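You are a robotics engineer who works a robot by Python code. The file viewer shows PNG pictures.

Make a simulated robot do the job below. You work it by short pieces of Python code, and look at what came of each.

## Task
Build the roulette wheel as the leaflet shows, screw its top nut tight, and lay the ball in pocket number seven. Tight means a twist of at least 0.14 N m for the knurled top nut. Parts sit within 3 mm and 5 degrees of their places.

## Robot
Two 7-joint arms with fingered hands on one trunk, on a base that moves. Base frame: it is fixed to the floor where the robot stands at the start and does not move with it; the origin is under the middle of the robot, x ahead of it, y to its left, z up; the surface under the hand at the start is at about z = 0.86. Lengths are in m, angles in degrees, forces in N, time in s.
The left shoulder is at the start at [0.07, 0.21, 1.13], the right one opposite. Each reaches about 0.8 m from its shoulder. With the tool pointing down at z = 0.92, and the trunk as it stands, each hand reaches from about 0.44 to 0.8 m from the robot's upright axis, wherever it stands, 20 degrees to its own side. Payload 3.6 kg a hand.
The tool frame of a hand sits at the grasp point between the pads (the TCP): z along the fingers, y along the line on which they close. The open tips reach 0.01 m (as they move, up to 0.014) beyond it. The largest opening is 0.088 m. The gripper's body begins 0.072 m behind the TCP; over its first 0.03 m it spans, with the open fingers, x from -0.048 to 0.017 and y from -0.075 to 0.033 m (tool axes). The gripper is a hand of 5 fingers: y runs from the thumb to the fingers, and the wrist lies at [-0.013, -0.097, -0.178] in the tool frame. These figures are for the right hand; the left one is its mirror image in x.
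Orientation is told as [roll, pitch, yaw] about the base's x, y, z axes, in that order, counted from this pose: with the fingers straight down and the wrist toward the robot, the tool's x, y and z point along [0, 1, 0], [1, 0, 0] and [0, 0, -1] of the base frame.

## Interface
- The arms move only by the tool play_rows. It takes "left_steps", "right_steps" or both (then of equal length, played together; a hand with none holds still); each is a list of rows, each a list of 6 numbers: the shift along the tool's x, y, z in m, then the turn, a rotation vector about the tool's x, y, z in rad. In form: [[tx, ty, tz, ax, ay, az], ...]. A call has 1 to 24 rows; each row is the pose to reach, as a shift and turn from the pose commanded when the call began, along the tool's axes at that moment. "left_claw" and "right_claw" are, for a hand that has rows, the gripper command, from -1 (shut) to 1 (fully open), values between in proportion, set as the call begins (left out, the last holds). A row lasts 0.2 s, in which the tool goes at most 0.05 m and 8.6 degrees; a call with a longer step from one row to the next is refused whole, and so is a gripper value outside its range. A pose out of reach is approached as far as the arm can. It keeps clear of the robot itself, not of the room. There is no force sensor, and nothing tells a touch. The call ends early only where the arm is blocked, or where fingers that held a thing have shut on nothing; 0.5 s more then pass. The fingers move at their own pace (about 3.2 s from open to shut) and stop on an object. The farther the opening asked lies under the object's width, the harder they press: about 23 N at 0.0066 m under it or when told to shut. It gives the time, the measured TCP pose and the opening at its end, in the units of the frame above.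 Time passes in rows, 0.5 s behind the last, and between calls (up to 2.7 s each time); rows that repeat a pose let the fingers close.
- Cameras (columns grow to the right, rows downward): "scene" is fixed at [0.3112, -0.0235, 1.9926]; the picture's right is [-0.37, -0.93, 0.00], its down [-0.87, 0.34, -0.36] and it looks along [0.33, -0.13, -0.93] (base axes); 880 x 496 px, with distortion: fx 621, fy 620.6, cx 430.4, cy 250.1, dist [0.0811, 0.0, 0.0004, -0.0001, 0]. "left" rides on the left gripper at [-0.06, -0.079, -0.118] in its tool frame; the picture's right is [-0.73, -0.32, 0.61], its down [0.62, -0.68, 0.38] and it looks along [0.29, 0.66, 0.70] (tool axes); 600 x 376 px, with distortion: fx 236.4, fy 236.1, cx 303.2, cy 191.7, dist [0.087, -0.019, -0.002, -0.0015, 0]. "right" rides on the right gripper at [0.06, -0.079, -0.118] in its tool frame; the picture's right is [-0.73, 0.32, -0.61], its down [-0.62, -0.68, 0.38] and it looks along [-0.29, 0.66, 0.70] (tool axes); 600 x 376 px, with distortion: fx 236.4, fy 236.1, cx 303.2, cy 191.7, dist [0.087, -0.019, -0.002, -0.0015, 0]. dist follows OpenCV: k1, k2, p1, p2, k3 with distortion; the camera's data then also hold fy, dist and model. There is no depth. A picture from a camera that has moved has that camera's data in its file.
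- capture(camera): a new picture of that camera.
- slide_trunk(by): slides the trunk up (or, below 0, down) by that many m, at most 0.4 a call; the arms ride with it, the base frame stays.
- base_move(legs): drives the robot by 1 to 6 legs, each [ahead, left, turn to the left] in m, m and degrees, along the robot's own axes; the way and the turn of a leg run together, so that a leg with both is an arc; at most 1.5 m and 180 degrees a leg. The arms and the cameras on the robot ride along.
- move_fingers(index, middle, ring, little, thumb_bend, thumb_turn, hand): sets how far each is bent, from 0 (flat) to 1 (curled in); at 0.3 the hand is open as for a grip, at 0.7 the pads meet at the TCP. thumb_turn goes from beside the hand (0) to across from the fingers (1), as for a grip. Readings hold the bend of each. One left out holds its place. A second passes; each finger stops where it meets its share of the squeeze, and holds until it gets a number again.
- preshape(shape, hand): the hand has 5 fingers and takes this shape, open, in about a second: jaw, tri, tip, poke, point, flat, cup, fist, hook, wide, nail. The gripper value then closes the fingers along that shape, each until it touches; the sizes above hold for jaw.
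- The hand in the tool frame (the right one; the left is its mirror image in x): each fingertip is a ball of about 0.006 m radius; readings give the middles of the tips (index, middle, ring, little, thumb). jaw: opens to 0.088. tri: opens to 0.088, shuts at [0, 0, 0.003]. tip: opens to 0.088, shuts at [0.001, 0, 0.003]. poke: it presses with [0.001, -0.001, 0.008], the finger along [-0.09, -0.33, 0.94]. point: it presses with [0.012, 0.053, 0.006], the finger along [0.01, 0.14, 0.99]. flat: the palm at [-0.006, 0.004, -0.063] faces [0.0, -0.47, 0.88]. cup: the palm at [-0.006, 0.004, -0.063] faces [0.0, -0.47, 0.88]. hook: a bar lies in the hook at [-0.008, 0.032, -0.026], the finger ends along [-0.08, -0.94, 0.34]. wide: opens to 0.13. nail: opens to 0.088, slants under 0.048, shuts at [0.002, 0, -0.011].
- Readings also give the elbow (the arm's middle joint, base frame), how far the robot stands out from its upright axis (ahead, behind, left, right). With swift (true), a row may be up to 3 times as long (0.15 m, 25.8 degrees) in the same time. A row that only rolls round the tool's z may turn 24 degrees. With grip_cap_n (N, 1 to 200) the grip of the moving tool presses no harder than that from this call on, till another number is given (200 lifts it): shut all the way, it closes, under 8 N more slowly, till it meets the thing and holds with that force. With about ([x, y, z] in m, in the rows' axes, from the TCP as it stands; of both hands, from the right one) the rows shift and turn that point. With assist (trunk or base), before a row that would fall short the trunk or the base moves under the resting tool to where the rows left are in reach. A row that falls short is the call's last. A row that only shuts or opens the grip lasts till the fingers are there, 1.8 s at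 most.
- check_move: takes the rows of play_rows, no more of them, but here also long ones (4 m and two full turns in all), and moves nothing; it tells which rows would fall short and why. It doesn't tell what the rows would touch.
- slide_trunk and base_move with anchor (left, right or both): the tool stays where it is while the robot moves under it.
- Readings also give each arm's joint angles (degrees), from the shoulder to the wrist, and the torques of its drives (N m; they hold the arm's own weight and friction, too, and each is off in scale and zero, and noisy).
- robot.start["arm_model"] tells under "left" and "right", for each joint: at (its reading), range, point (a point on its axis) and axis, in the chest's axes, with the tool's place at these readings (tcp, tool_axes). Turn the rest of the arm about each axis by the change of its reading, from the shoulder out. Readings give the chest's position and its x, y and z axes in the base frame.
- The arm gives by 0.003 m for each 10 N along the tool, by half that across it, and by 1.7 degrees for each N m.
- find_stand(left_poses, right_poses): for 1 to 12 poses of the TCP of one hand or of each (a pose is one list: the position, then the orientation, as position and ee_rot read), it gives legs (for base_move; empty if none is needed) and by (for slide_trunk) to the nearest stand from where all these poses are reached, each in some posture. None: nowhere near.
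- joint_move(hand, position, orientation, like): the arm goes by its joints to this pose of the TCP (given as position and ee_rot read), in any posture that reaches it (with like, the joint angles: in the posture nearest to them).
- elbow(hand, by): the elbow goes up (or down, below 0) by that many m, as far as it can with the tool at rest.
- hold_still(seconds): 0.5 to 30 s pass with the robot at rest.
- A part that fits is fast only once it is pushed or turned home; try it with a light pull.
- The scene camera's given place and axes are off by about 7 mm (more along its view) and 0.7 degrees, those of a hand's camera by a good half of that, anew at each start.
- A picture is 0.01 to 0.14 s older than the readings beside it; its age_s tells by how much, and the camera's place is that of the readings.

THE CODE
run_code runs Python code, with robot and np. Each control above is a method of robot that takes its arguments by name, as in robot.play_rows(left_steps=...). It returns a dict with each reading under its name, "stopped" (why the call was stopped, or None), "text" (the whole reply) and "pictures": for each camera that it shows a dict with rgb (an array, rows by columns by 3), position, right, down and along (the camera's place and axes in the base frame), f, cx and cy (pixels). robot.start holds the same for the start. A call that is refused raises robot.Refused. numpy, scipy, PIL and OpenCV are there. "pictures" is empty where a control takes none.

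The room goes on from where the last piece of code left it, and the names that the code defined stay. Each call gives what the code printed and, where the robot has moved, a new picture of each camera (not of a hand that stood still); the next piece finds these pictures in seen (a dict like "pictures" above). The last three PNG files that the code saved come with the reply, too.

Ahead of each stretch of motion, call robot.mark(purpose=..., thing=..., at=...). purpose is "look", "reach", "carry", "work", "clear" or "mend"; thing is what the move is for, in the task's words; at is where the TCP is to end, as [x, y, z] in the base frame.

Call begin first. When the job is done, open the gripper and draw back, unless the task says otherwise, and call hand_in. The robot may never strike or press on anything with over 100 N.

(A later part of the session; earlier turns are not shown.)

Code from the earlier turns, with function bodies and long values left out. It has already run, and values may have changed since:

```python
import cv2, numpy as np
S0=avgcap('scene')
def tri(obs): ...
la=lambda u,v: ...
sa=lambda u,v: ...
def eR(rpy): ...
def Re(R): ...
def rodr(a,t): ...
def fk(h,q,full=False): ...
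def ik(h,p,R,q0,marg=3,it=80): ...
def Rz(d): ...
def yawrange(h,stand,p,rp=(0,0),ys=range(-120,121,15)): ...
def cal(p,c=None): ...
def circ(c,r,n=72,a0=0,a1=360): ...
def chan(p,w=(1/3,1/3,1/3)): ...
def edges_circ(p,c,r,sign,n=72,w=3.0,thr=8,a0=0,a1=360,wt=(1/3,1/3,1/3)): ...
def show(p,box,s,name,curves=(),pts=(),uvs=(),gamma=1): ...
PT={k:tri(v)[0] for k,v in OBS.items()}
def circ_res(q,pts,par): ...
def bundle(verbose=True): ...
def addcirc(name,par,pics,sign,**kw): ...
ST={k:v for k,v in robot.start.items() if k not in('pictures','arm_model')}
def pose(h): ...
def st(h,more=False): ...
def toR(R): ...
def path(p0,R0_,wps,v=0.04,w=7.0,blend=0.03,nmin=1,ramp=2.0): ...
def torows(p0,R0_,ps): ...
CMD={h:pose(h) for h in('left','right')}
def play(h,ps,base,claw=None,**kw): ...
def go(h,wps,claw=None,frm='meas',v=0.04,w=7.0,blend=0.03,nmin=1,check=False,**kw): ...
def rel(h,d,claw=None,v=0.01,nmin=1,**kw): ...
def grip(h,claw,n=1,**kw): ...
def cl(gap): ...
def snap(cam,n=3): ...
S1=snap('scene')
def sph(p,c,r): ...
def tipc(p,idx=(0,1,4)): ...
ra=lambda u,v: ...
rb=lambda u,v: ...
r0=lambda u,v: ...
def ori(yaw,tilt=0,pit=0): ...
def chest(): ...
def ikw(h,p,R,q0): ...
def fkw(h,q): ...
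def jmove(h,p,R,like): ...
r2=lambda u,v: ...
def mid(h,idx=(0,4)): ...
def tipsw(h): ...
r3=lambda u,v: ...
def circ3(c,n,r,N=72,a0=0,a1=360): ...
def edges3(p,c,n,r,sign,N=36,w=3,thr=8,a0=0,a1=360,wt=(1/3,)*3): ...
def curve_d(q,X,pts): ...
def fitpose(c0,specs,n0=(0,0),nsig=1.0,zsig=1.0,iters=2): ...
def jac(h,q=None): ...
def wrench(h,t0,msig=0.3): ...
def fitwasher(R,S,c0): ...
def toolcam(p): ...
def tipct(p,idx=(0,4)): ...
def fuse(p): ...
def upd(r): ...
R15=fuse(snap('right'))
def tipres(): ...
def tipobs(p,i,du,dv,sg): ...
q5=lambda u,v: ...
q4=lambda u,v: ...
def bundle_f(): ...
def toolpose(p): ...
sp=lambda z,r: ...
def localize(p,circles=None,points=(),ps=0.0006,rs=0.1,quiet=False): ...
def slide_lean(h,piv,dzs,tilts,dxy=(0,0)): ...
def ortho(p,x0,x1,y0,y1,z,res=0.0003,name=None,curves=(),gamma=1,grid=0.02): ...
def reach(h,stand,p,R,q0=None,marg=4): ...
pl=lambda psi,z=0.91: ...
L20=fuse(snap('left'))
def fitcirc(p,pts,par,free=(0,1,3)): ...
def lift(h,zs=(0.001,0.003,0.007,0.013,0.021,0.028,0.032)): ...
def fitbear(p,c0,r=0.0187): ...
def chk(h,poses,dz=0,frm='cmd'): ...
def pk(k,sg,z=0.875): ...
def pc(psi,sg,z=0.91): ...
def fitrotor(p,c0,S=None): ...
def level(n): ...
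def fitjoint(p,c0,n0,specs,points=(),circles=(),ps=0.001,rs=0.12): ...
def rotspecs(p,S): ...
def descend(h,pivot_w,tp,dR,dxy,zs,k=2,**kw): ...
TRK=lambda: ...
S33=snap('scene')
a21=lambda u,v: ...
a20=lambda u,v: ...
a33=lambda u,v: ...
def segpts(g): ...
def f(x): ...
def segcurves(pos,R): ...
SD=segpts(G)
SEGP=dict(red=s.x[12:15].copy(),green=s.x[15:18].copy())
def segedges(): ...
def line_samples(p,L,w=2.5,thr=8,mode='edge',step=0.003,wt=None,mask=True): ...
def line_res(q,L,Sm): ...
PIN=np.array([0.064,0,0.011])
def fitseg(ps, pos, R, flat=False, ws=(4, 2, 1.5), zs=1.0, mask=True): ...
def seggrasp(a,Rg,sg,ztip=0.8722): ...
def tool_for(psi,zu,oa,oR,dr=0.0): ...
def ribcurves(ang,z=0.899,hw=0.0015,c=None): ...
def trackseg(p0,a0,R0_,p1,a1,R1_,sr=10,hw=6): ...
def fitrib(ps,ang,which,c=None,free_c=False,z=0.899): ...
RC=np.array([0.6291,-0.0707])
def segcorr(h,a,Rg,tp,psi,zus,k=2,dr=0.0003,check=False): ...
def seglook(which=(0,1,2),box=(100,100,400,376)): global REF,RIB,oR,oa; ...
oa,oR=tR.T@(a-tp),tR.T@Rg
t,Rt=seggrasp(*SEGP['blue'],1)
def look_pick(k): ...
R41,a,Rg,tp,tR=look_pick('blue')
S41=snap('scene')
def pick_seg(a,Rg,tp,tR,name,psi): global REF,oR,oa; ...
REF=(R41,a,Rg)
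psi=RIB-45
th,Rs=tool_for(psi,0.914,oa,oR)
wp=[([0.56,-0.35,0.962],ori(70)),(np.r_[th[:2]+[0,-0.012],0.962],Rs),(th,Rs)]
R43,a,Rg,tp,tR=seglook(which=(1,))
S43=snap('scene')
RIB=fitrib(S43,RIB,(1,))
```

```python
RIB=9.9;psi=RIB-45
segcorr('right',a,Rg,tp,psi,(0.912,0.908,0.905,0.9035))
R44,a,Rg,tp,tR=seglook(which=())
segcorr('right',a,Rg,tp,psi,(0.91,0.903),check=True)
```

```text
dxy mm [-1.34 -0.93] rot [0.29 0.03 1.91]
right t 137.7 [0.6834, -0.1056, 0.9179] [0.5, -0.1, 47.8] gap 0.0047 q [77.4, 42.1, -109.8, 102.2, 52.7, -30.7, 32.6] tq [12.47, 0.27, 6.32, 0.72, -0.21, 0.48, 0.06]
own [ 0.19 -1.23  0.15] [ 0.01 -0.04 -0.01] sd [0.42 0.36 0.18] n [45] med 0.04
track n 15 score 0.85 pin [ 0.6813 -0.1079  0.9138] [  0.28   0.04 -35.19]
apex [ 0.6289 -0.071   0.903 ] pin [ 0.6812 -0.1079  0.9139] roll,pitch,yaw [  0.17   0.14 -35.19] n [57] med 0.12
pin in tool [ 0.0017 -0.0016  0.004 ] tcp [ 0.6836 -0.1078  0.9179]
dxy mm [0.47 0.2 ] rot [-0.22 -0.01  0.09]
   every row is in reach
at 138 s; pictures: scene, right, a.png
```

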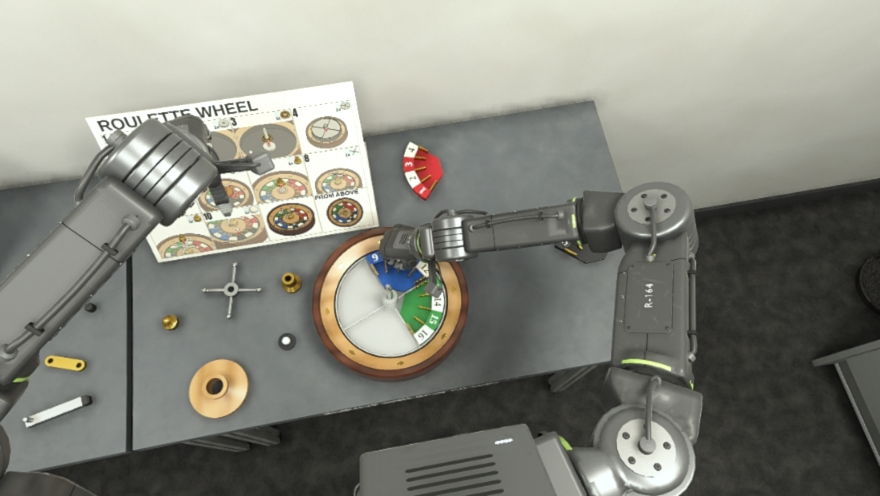

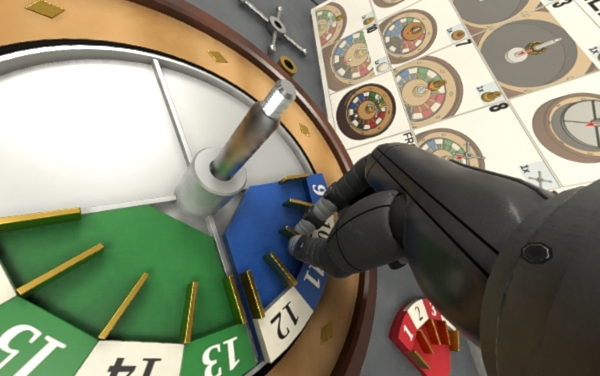

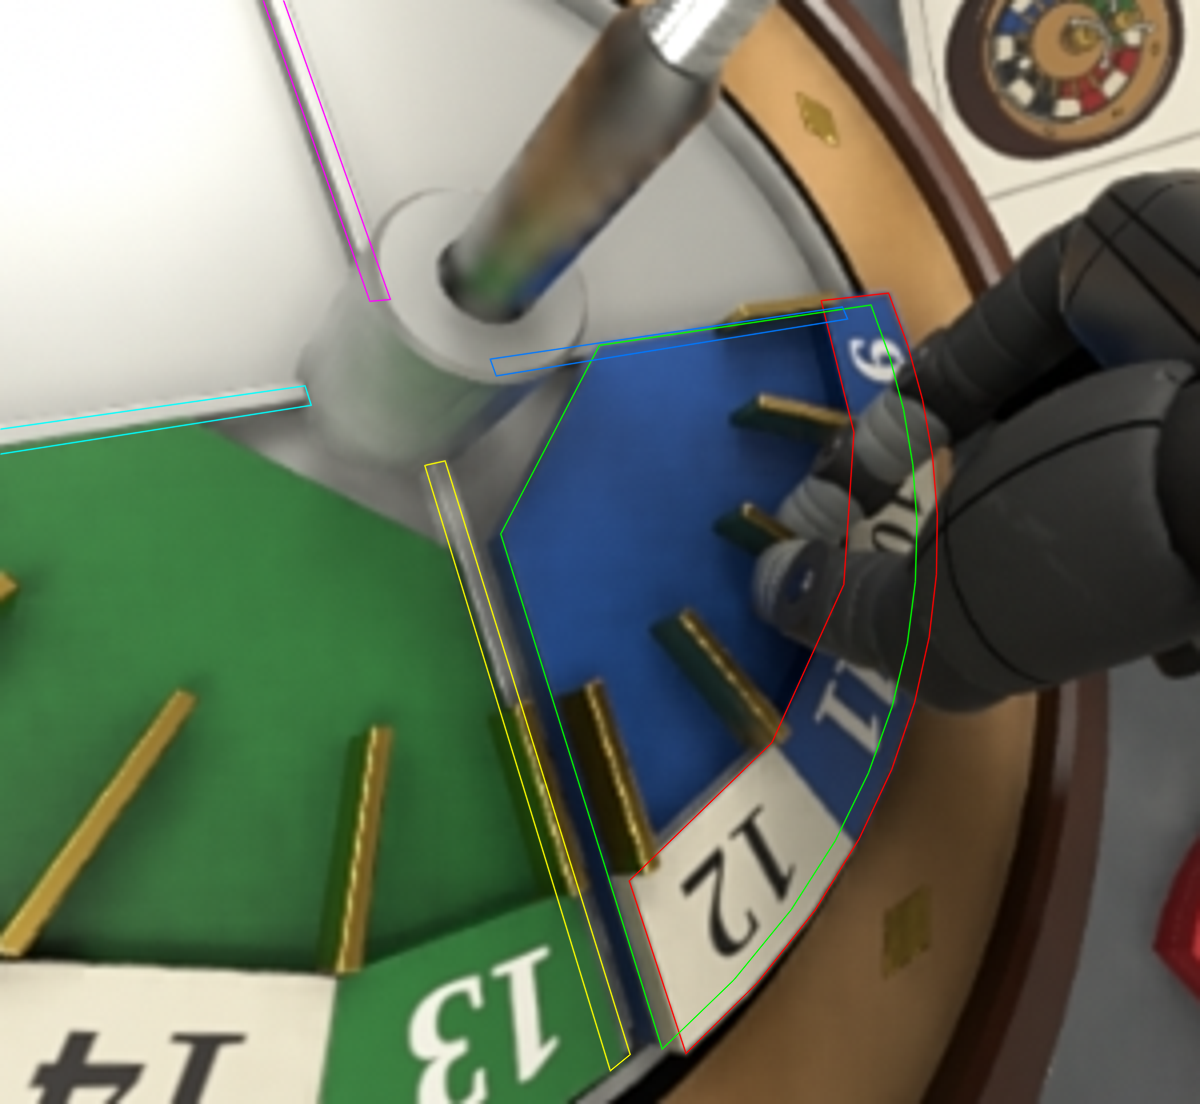

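```python
t0=np.array(ST['right_joint torques'])
segcorr('right',a,Rg,tp,psi,(0.902,0.900,0.898,0.8955,0.8938),k=1);wrench('right',t0,0.05)
R45,a,Rg,tp,tR=seglook(which=())
```

```text
dxy mm [0.47 0.2 ] rot [-0.22 -0.01  0.09]
right t 139.3 [0.6838, -0.1073, 0.9121] [0.2, 0.4, 47.8] gap 0.0039 q [76.8, 41.5, -109.9, 101.2, 52.7, -30.6, 32.3] tq [9.2, 1.5, 2.01, -0.28, -0.03, -0.37, -0.12]
F [0.7 1.5 9. ] M [-0.058  0.018 -0.062] res [-3.2 -1.6  3.6  0.8 -1.1 -2.6  1.2]
own [-0.27  0.52  0.32] [-0.06  0.    0.01] sd [0.39 0.39 0.17] n [49] med 0.06
track n 15 score 0.78 pin [ 0.6818 -0.1074  0.9086] [ -2.7    2.53 -34.86]
apex [ 0.6283 -0.071   0.9011] pin [ 0.6816 -0.1073  0.9087] roll,pitch,yaw [ -2.41   2.98 -34.62] n [64] med 0.12
pin in tool [ 0.0013 -0.0009  0.0038] tcp [ 0.6832 -0.1075  0.9126]
at 139 s; pictures: scene, right, a.png
```

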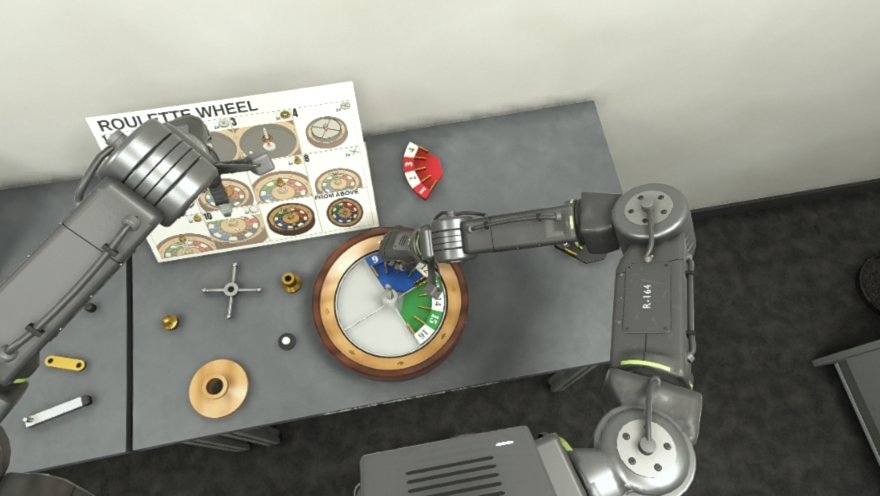

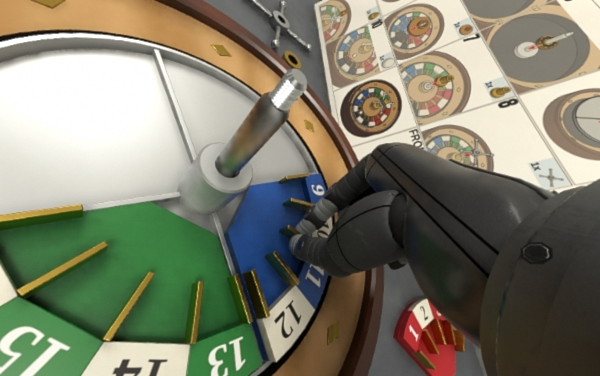

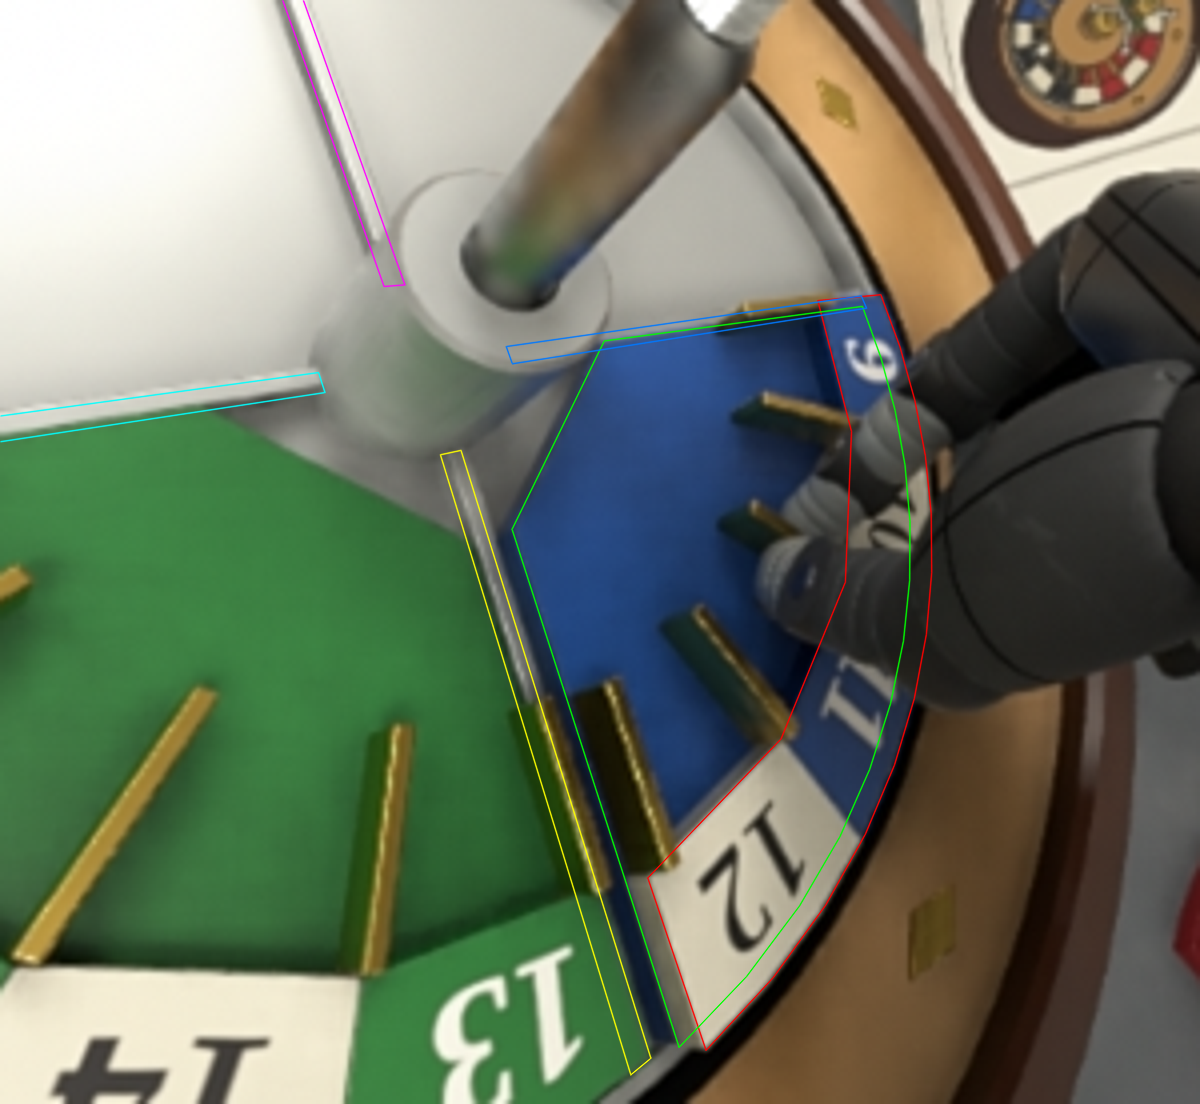

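```python
p,R=CMD['right'];u=Rz(10)[:,0]
play('right',[(p+[0,0,0.003],R),(p+0.0007*u+[0,0,0.0035],R),(p+0.0011*u+[0,0,0.003],R),(p+0.0011*u+[0,0,0.0015],R),(p+0.001*u+[0,0,0.0003],R)],CMD['right']);st('right');wrench('right',t0,0.05)
R46,a,Rg,tp,tR=seglook(which=())
```

```text
right t 140.5 [0.6848, -0.1066, 0.9122] [0.3, 0.3, 47.8] gap 0.0027 q [76.8, 41.4, -109.9, 100.9, 53.2, -30.5, 32.0] tq [8.47, 1.95, 2.02, -0.26, -0.09, -0.53, -0.12]
F [1.  2.1 9.1] M [-0.051  0.033 -0.053] res [-0.9 -2.2  1.9  0.  -0.1 -2.1  0.8]
own [-0.8  -0.24  0.48] [-0.12 -0.    0.  ] sd [0.41 0.54 0.23] n [48] med 0.08
track n 14 score 0.9 pin [ 0.682  -0.107   0.9089] [ -2.8    3.09 -34.32]
apex [ 0.6286 -0.0711  0.9022] pin [ 0.6821 -0.1072  0.9092] roll,pitch,yaw [ -2.48   3.49 -34.45] n [57] med 0.15
pin in tool [ 0.0016 -0.0013  0.0035] tcp [ 0.6841 -0.1073  0.9128]
at 141 s; pictures: scene, a.png
```

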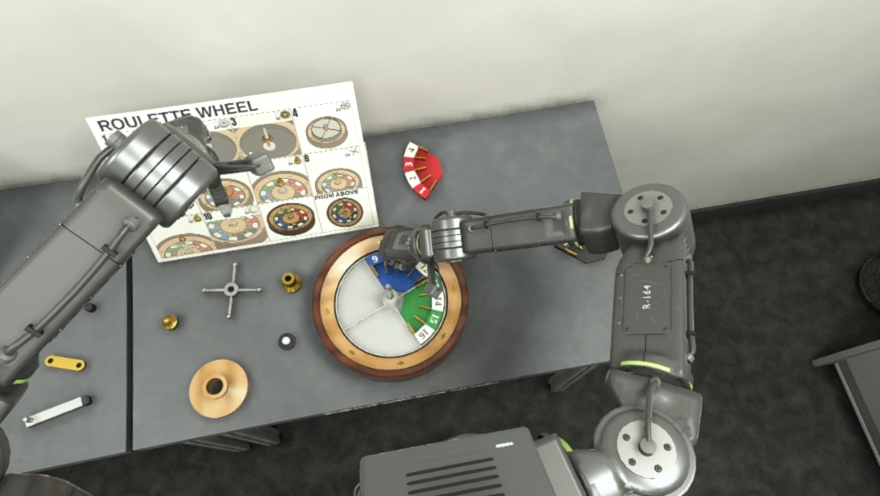

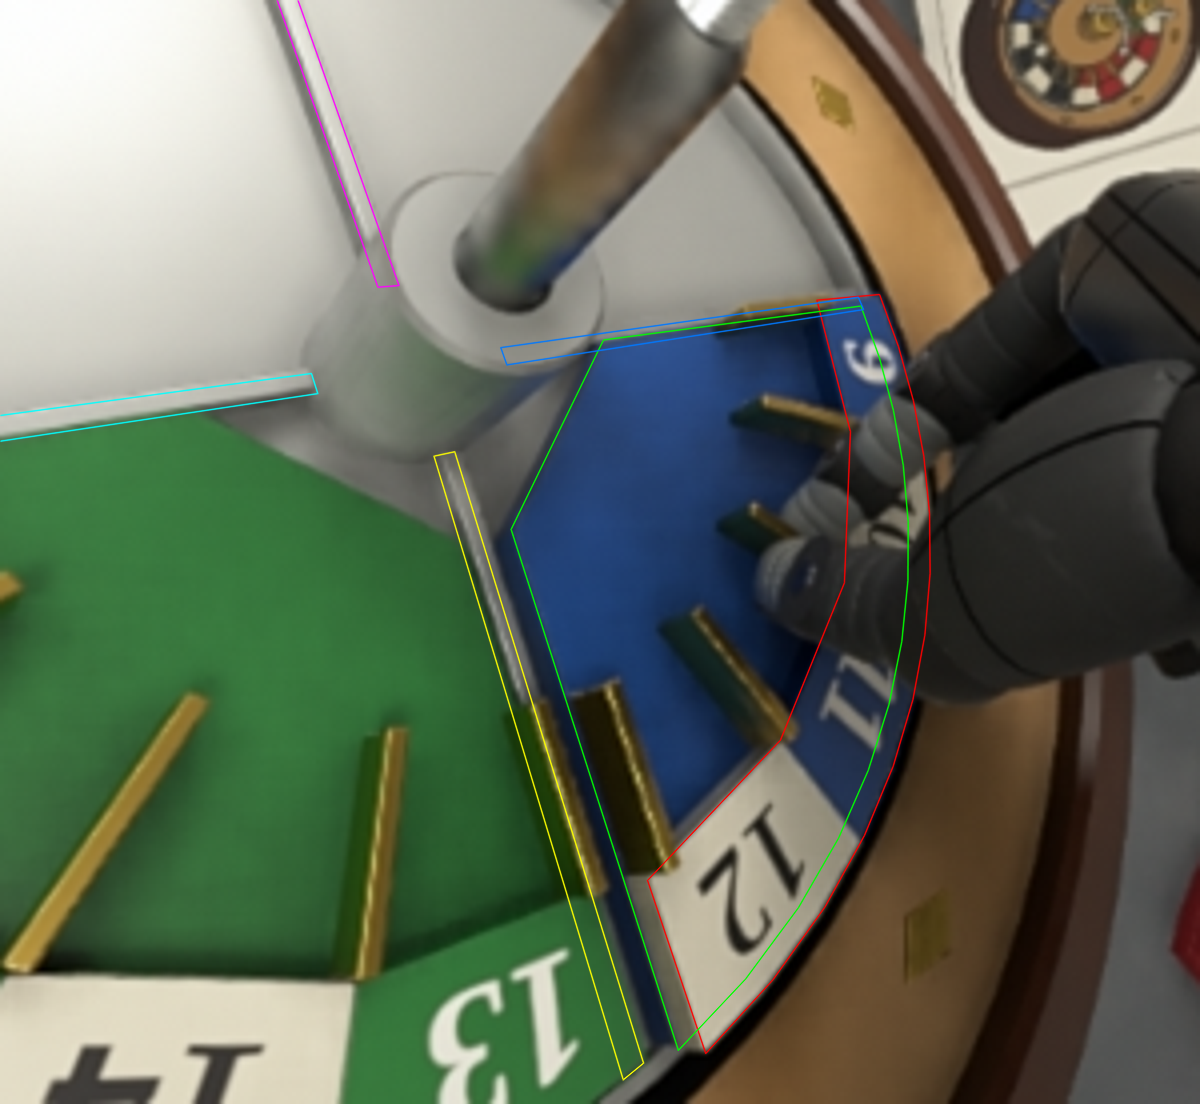

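```python
S46=snap('scene')
def rotorfit(p):
    return fitpose(np.r_[RC,0.9004],[dict(p=p,r=0.1001,sign=-1,kw=dict(w=3,thr=18,N=150))],zsig=0.0003)
for p_ in (R44,R45,R46):
    c,n,E=rotorfit(p_);ag,Rgg=fitseg(p_,np.r_[RC,0.8955],Rz(RIB-135),ws=(2.5,1.5,1.2),zs=0.001)
for k in ('c0','c4','o0','o1','o2','o3','o4'):
    X=a+Rg@np.r_[SD[k][:2],0];d=Rz(-RIB)@level(n)@(X-c);print(k,np.round(d*1000,1),round(np.hypot(*d[:2])*1000,1))
show(R46,(200,230,330,376),8,'a.png',gamma=0.7)
show(R46,(235,150,345,215),10,'b.png',gamma=0.7)
ortho(S46,0.61,0.75,-0.19,-0.04,0.902,0.00015,'c.png',gamma=0.8);
```

```text
c [ 0.6305 -0.07    0.9006] tilt [ 0.4048 -0.0543] sd [0.01 0.27 0.11] [0.1 0.2] n [56] rms 0.46
apex [ 0.6287 -0.0705  0.8958] pin [ 0.5919 -0.1225  0.9087] roll,pitch,yaw [   0.43   -1.7  -125.28] n [42] med 0.17
c [ 0.6336 -0.0696  0.9017] tilt [ 2.6833 -0.0591] sd [0.56 0.27 0.1 ] [0.3 0.2] n [69] rms 0.62
apex [ 0.6286 -0.0702  0.8961] pin [ 0.5924 -0.1228  0.9078] roll,pitch,yaw [  -0.71   -0.64 -124.67] n [45] med 0.19
c [ 0.6347 -0.0698  0.9019] tilt [ 3.3863 -0.0387] sd [0.68 0.25 0.16] [0.3 0.2] n [67] rms 0.57
apex [ 0.6288 -0.0706  0.8961] pin [ 0.592  -0.1227  0.9085] roll,pitch,yaw [   1.5    -1.28 -124.99] n [44] med 0.19
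c0 [21.4 -1.9 -0.5] 21.5
c4 [ -4.  -27.9  -0.1] 28.2
o0 [89.2 -1.  -1.6] 89.2
o1 [ 82.5 -35.4  -1.5] 89.7
o2 [ 62.1 -66.9  -1.2] 91.2
o3 [ 31.1 -88.1  -0.7] 93.4
o4 [ -3.1 -95.7  -0.2] 95.7
at 141 s; pictures: a.png, b.png, c.png
```

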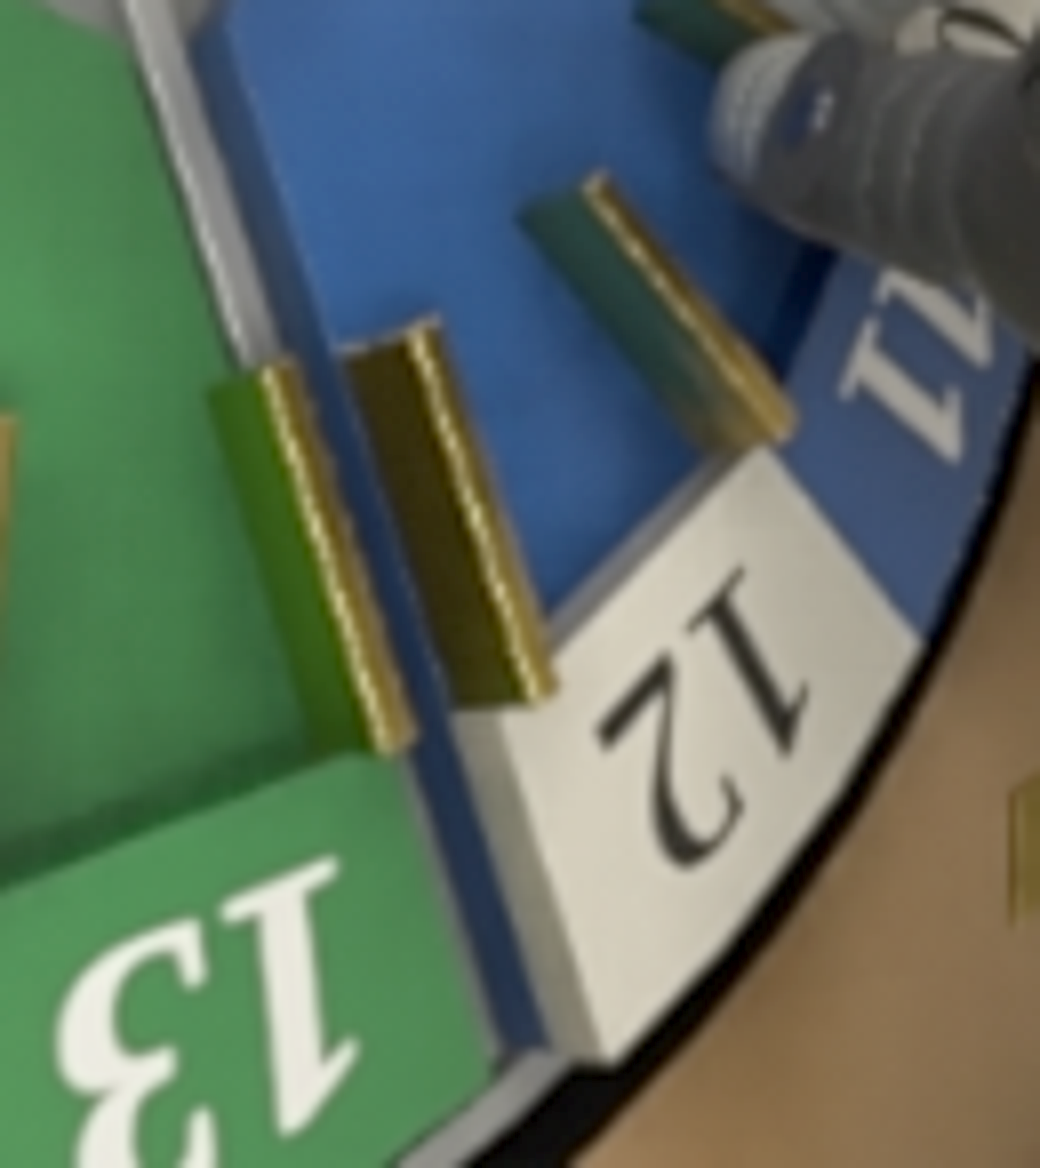

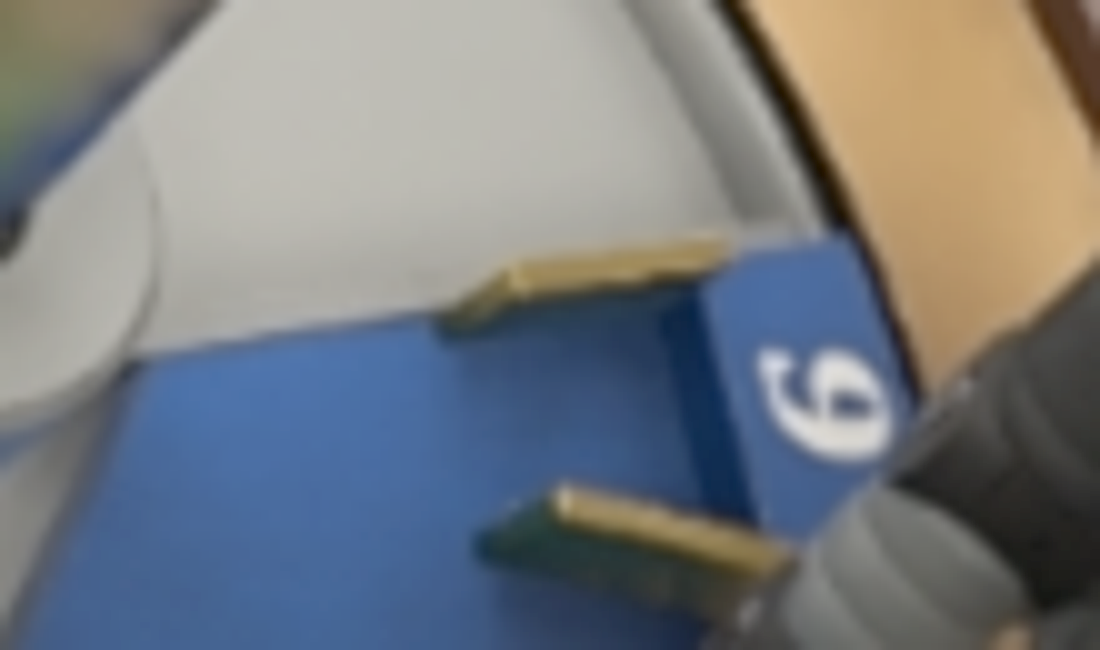

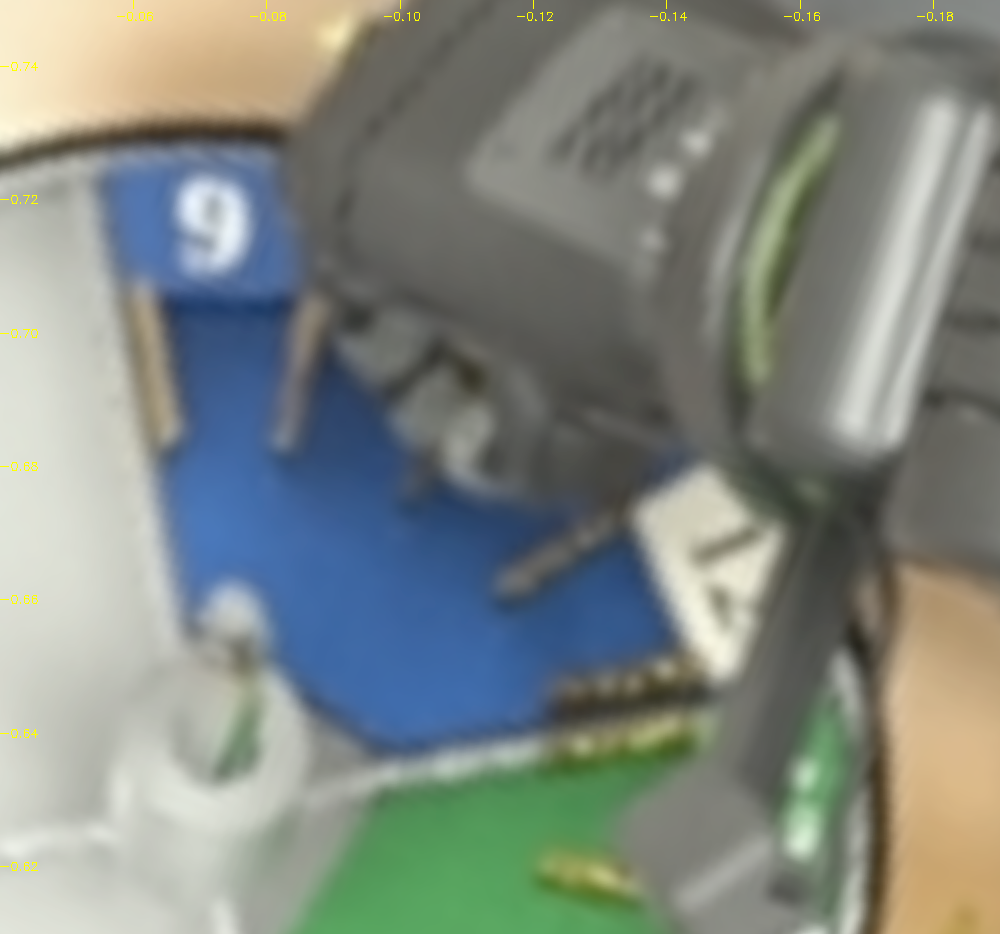

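```python
p,R=CMD['right'];u=Rz(-30)[:,0];R2_=Rz(-0.5)@R
play('right',[(p+[0,0,0.0035],R),(p+0.0005*u+[0,0,0.0045],R2_),(p+0.0013*u+[0,0,0.0045],R2_),(p+0.0013*u+[0,0,0.0035],R2_),(p+0.0012*u+[0,0,0.0018],R2_),(p+0.001*u+[0,0,0.0005],R2_)],CMD['right']);st('right');wrench('right',t0,0.05)
R47,a,Rg,tp,tR=seglook(which=())
def corners(a,Rg,rib):
    for k in ('c0','c4','o0','o1','o2','o3','o4'):
        X=a+Rg@np.r_[SD[k][:2],0];d=Rz(-rib)@(X-np.r_[RC,0.895]);print(k,np.round(d*1000,1),round(np.hypot(*d[:2])*1000,1),end=' | ')
    print()
corners(a,Rg,RIB)
```

```text
right t 142.1 [0.6863, -0.1077, 0.9098] [0.1, 0.3, 47.4] gap 0.0019 q [76.2, 41.5, -109.4, 101.0, 51.5, -31.0, 33.1] tq [12.42, 2.26, 4.96, -0.01, -0.44, 0.09, -0.09]
F [-0.   2.7  1.2] M [-0.047  0.064 -0.068] res [-1.6 -2.6  3.  -0.9  1.3 -2.4  0.1]
own [ 0.32 -0.38  0.42] [-0.1  -0.02 -0.01] sd [0.41 0.45 0.2 ] n [50] med 0.08
track n 14 score 0.74 pin [ 0.682  -0.108   0.9066] [ -0.55   1.64 -35.32]
apex [ 0.6285 -0.0703  0.9   ] pin [ 0.6808 -0.1079  0.9084] roll,pitch,yaw [ -2.33   2.31 -36.12] n [59] med 0.16
pin in tool [ 0.0035 -0.0029  0.0021] tcp [ 0.6854 -0.1081  0.9105]
c0 [27.1 -2.   3.4] 27.2 | c4 [  1.  -27.3   4.9] 27.3 | o0 [94.8 -3.2 -0.5] 94.8 | o1 [ 87.1 -37.3  -0.1] 94.7 | o2 [ 65.8 -68.2   1.1] 94.7 | o3 [ 34.2 -88.5   2.9] 94.9 | o4 [ -0.1 -95.    4.9] 95.0 |
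at 142 s; pictures: scene, a.png
```

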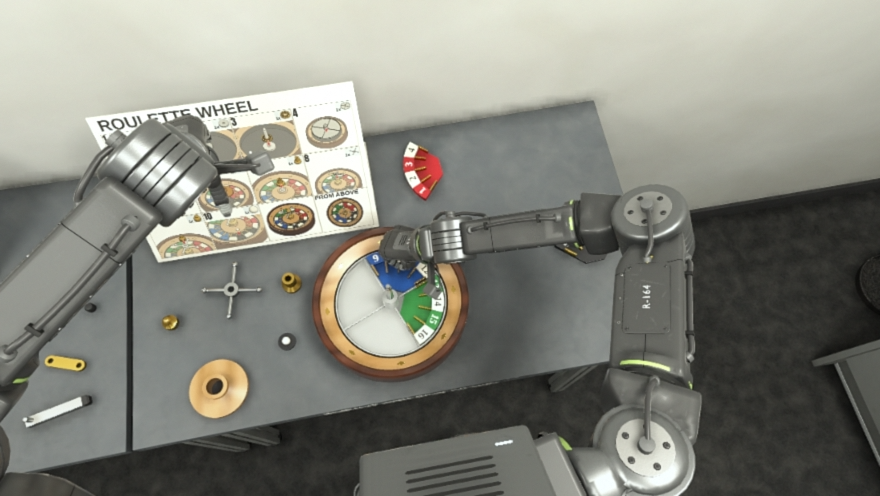

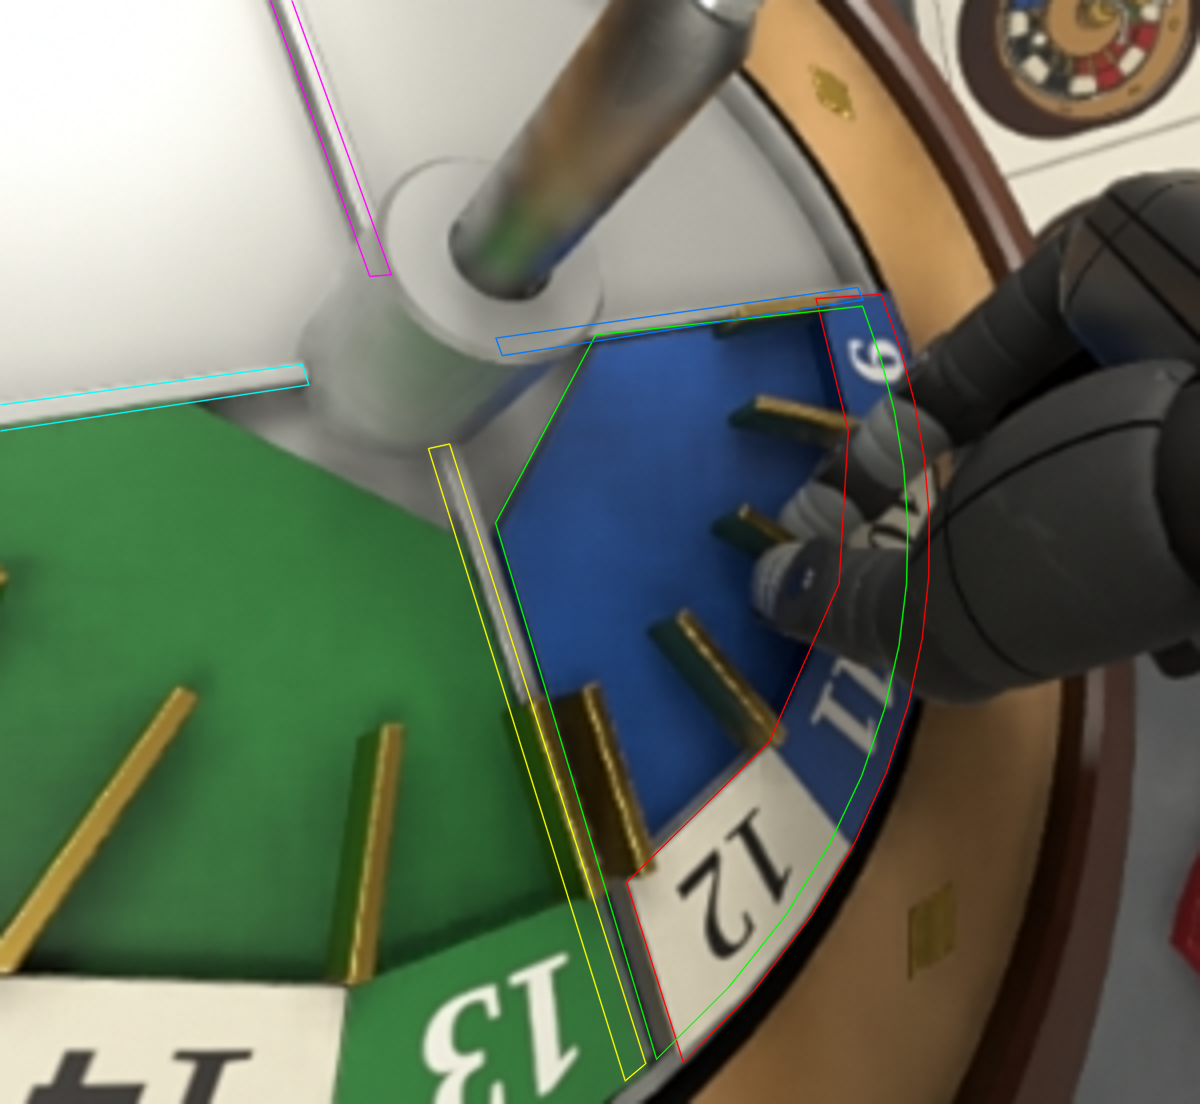

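```python
a_,R_=fitseg(S33,*SEGP['black'],flat=True,zs=1e-5,ws=(1.5,1.2));a_,R_=fitseg(S1,*SEGP['black'],flat=True,zs=1e-5,ws=(1.5,1.2))
t,Rt=seggrasp(*SEGP['black'],1)
p,R=CMD['right']
robot.mark(purpose='clear',thing='blue segment',at=list(p+[0,0,0.05]))
grip('right',cl(0.013))
robot.mark(purpose='reach',thing='black segment',at=list(t))
wp=[(p+[0,0,0.055],R),(t+[0,0.015,0.07],Rt),(t+[0,0,0.016],Rt)]
go('right',wp,frm='cmd',v=0.035,w=8,blend=0.025);st('right',True)
R48,a,Rg,tp,tR=look_pick('black');S48=snap('scene');REF=(R48,a,Rg)
RIB=fitrib(S48,RIB,(1,))
for d in (-135,-45): fitseg(S48,np.r_[RC,0.8953],Rz(RIB+d),flat=True,zs=1e-5,ws=(1.5,1.2))
ortho(S48,0.51,0.75,-0.19,0.05,0.9,0.00025,'c.png');
```

```text
apex [ 0.5465 -0.4582  0.8606] pin [ 0.61   -0.4667  0.8716] roll,pitch,yaw [-0.   -0.   -7.64] n [74] med 0.19
apex [ 0.5466 -0.4577  0.8606] pin [ 0.61   -0.4666  0.8716] roll,pitch,yaw [-0.   -0.   -8.03] n [88] med 0.19
right t 143.4 [0.6868, -0.1076, 0.9093] [-0.2, 0.3, 47.2] gap 0.0137 q [76.1, 41.4, -109.3, 100.9, 51.5, -31.1, 33.1] tq [11.57, 0.83, 4.33, 0.46, 0.01, -0.02, 0.02]
  tips [[0.0015, 0.0099, 0.0016], [-0.007, -0.0023, -0.0491], [-0.021, -0.0043, -0.0549], [-0.0313, -0.0051, -0.0592], [-0.0001, -0.0128, 0.0019]] bend [0.68, 1.0, 1.0, 1.0, 0.64, 1.0] elbow [0.4944, -0.4083, 1.2241] chest [0.1868, -0.0184, 1.2905]
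right t 147.8 [0.612, -0.4665, 0.8911] [0.3, -0.3, 82.2] gap 0.0127 q [66.4, 70.0, -102.8, 64.8, 141.4, -62.2, -112.0] tq [9.64, 5.5, 4.61, -0.73, 0.31, -0.17, 0.09]
right t 147.8 [0.612, -0.4665, 0.8911] [0.3, -0.3, 82.2] gap 0.0127 q [66.4, 70.0, -102.8, 64.8, 141.4, -62.2, -112.0] tq [9.64, 5.5, 4.61, -0.73, 0.31, -0.17, 0.09]
  tips [[0.0006, 0.0131, 0.0031], [-0.0072, -0.0031, -0.0398], [-0.0209, -0.0059, -0.0469], [-0.0315, -0.006, -0.0524], [-0.0001, -0.0143, 0.003]] bend [0.63, 0.93, 0.95, 0.97, 0.64, 1.0] elbow [0.3719, -0.5073, 1.2328] chest [0.1869, -0.0208, 1.29]
[ 0.612  -0.4671  0.8901] [ 0.6107 -0.4665  0.8912]
apex [ 0.5464 -0.4588  0.8606] pin [ 0.6099 -0.4675  0.8716] roll,pitch,yaw [-0.   -0.   -7.76] n [49] med 0.14
pin in tool [ 0.002  -0.0007  0.0185]
rib 8.79 [ 0.6299 -0.0705] [25]
apex [ 0.6293 -0.0703  0.8953] pin [ 0.5917 -0.1221  0.9063] roll,pitch,yaw [  -0.     -0.   -126.03] n [95] med 0.09
apex [ 0.6301 -0.0703  0.8953] pin [ 0.6815 -0.1084  0.9063] roll,pitch,yaw [ -0.   -0.  -36.6] n [73] med 0.24
at 148 s; pictures: scene, right, a.png, c.png
```

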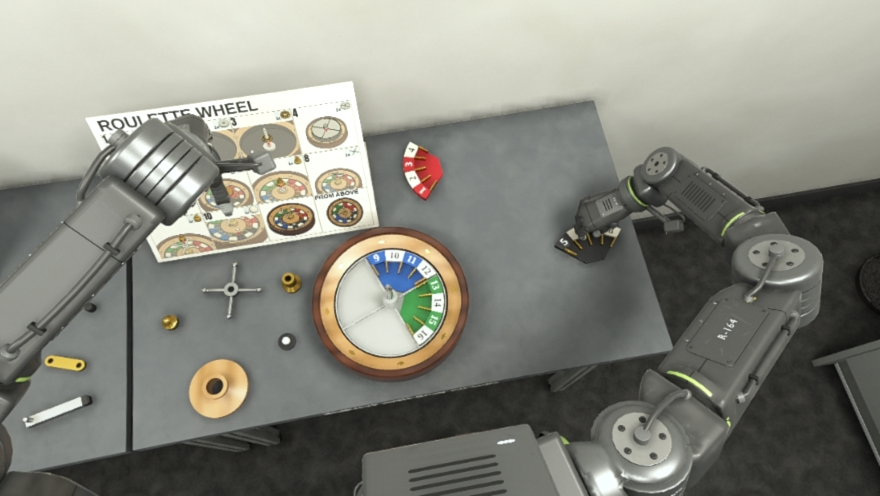

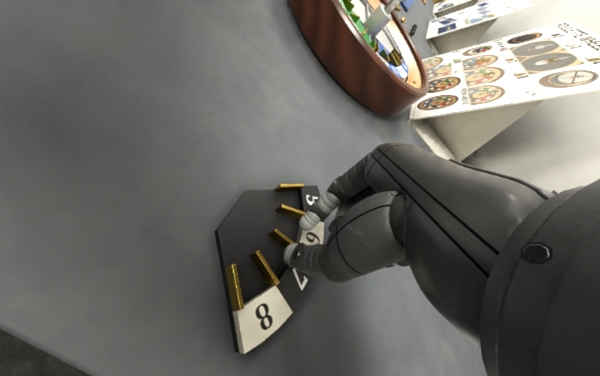

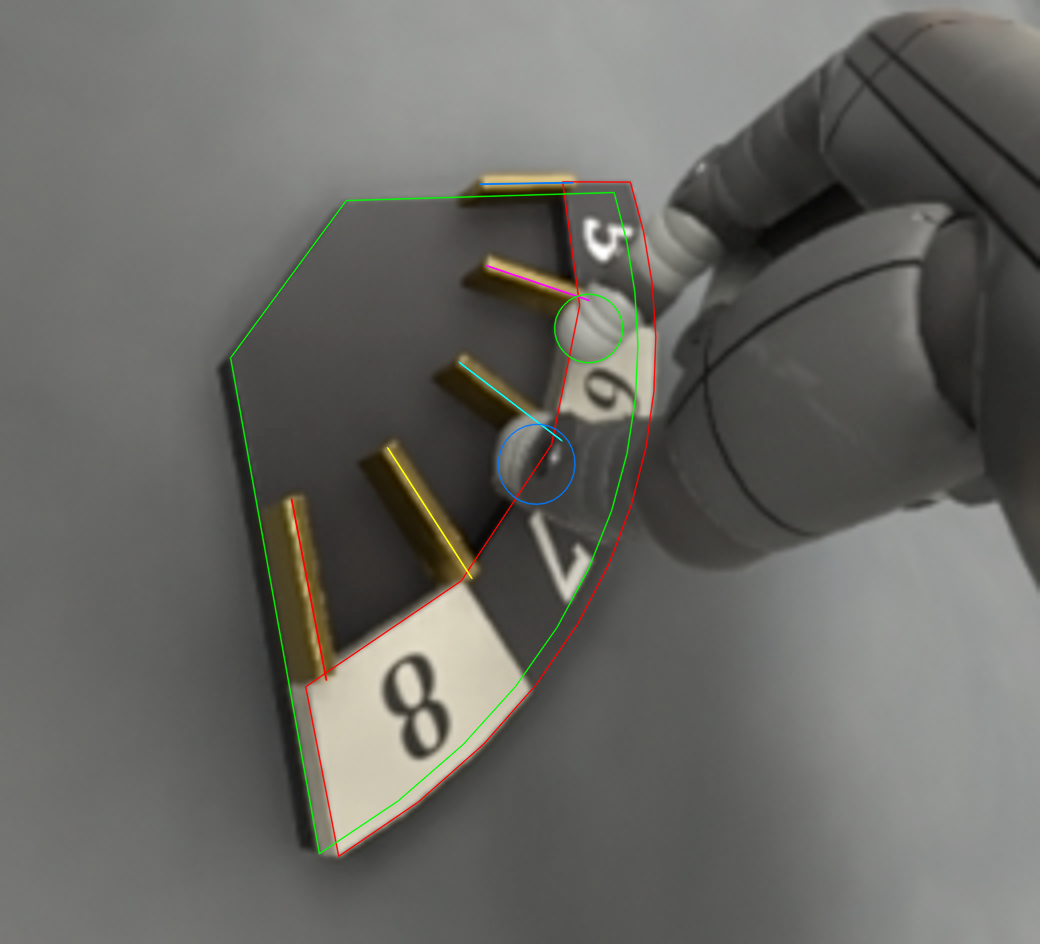

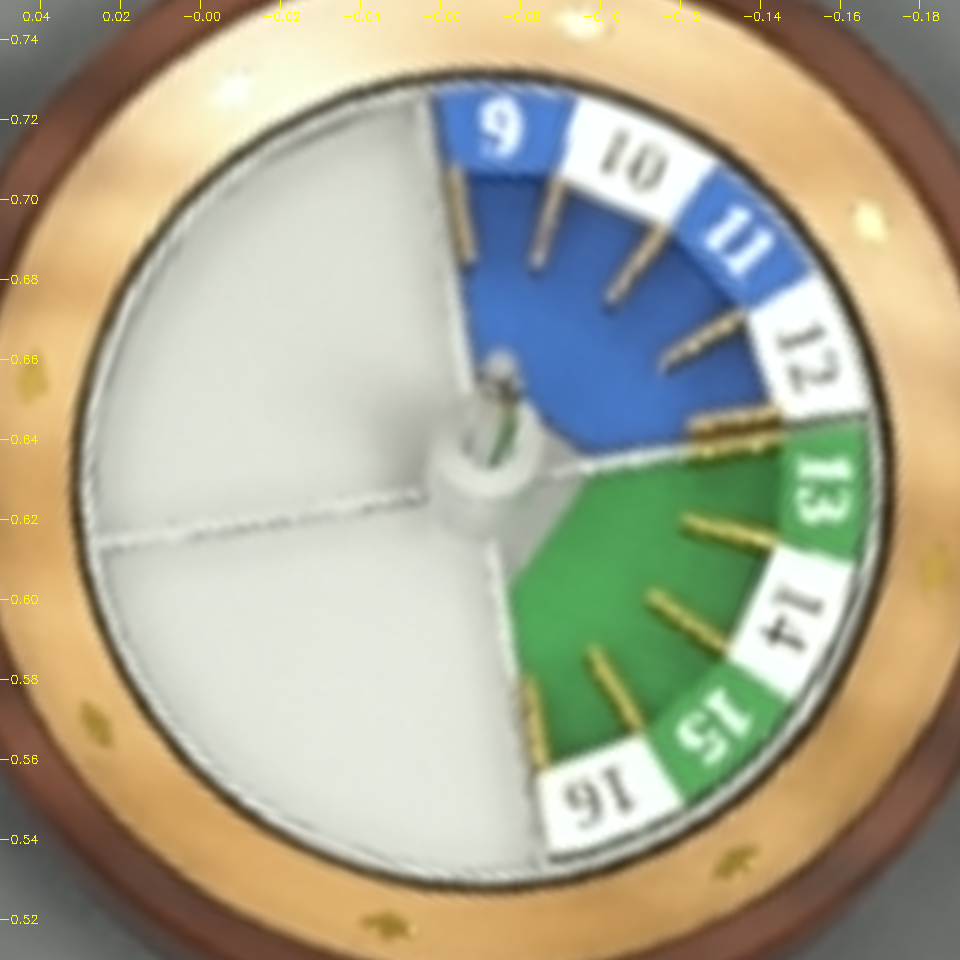

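```python
RIB=8.9;RC=np.array([0.6293,-0.0706]);psi=RIB+45
R49,a,Rg,tp,tR=pick_seg(a+[0,0,0.0005],Rg,tp,tR,'black',psi)
th,Rs=tool_for(psi,0.914,oa,oR);print(th,Re(Rs))
CMD['right']=(tp,tR)
wp=[([0.63,-0.40,0.99],ori(85)),([0.69,-0.17,1.025],ori(110)),(np.r_[th[:2]+[0.006,0.006],1.025],Rs),(th,Rs)]
go('right',wp+[(th-[0,0,0.02],Rs)],frm='cmd',check=True)
q,e=ikw('right',th,Rs,ST['right_joint angles']);print(np.round(q),e);print(fkw('right',q)[2])
print(PT['leafBL'],tri([(cal(S0),sa(1493,780)),(cal(L20),(513.5,181))]),tri([(cal(S0),sa(1362,56)),(cal(R15),(521,123))]))
```

```text
right t 149.0 [0.6105, -0.4659, 0.8765] [0.4, -0.3, 82.2] gap 0.0126 q [64.2, 68.8, -102.3, 63.2, 142.5, -61.4, -113.7] tq [9.07, 5.42, 4.02, -0.65, 0.26, -0.12, 0.04]
F [ 0.2 -0.2  1.7] M [-0.02   0.025 -0.001] res [-0.2 -0.7  1.1  0.1 -0.9 -0.2  0.8]
right t 150.4 [0.6107, -0.4657, 0.8761] [0.4, -0.3, 82.2] gap 0.0001 q [64.2, 68.8, -102.3, 63.2, 142.5, -61.4, -113.8] tq [9.3, 5.77, 4.32, -0.73, 0.37, -0.25, 0.06]
  tips [[0.002, 0.0038, 0.0025], [-0.0075, -0.0037, -0.0449], [-0.0199, -0.0056, -0.0517], [-0.03, -0.008, -0.0555], [0.0002, -0.0063, 0.0028]] bend [0.7, 0.97, 0.98, 0.99, 0.71, 1.0] elbow [0.3751, -0.5045, 1.2245] chest [0.187, -0.0208, 1.29]
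track n 14 score 0.65 pin [ 0.6103 -0.466   0.8722] [-1.62  1.04 -1.03]
apex [ 0.5469 -0.4645  0.8597] pin [ 0.6109 -0.4651  0.8711] roll,pitch,yaw [-0.24 -0.43 -0.62] n [61] med 0.12
pin in tool [0.0002 0.0002 0.0046]
right t 152.1 [0.6108, -0.4656, 0.9004] [0.3, -0.3, 82.2] gap 0.0001 q [68.9, 71.2, -104.6, 67.1, 141.1, -61.9, -110.8] tq [9.9, 4.66, 4.75, -0.65, 0.41, -0.3, 0.09]
  tips [[0.0019, 0.0053, 0.0035], [-0.006, -0.0018, -0.0485], [-0.0219, -0.0041, -0.0551], [-0.0318, -0.0048, -0.0589], [0.0006, -0.0043, 0.0024]] bend [0.7, 1.0, 1.0, 1.0, 0.71, 1.0] elbow [0.3711, -0.5126, 1.2412] chest [0.1867, -0.0218, 1.2906]
track n 14 score 0.87 pin [ 0.6108 -0.4644  0.8954] [-1.39  0.27  1.16]
apex [ 0.5468 -0.4662  0.8848] pin [ 0.611  -0.4642  0.895 ] roll,pitch,yaw [-0.87  0.75  1.64] n [56] med 0.1
pin in tool [0.0003 0.0006 0.0049]
[ 0.6674 -0.0192  0.9299] [ -0.3089  -1.2724 134.427 ]
18 rows; every row is in reach
right fingertips at the last pose, as now bent (base frame): [[0.663, -0.018, 0.905], [0.674, -0.017, 0.957], [0.686, -0.009, 0.963], [0.694, -0.003, 0.967], [0.671, -0.024, 0.906]]
[  76.   13. -103.   61.  127.  -70.  -99.] 2.4202666679644506e-06
[[ 0.2546 -0.163   1.2906]
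 [ 0.2549 -0.231   1.2906]
 [ 0.3419 -0.2517  1.2693]
 [ 0.5496 -0.2724  1.2112]
 [ 0.6274 -0.2249  1.1761]
 [ 0.7463 -0.0831  1.1056]
 [ 0.7226 -0.0585  1.0624]]
[0.879  0.3068 0.863 ] (array([ 0.7938, -0.1041,  0.8585]), [array([0. , 0.3]), array([-0.2, -0.3])]) (array([ 0.9378, -0.1358,  1.1249]), [array([-0.4,  0. ]), array([0.3, 0.5])])
at 152 s; pictures: scene, right, a.png
```

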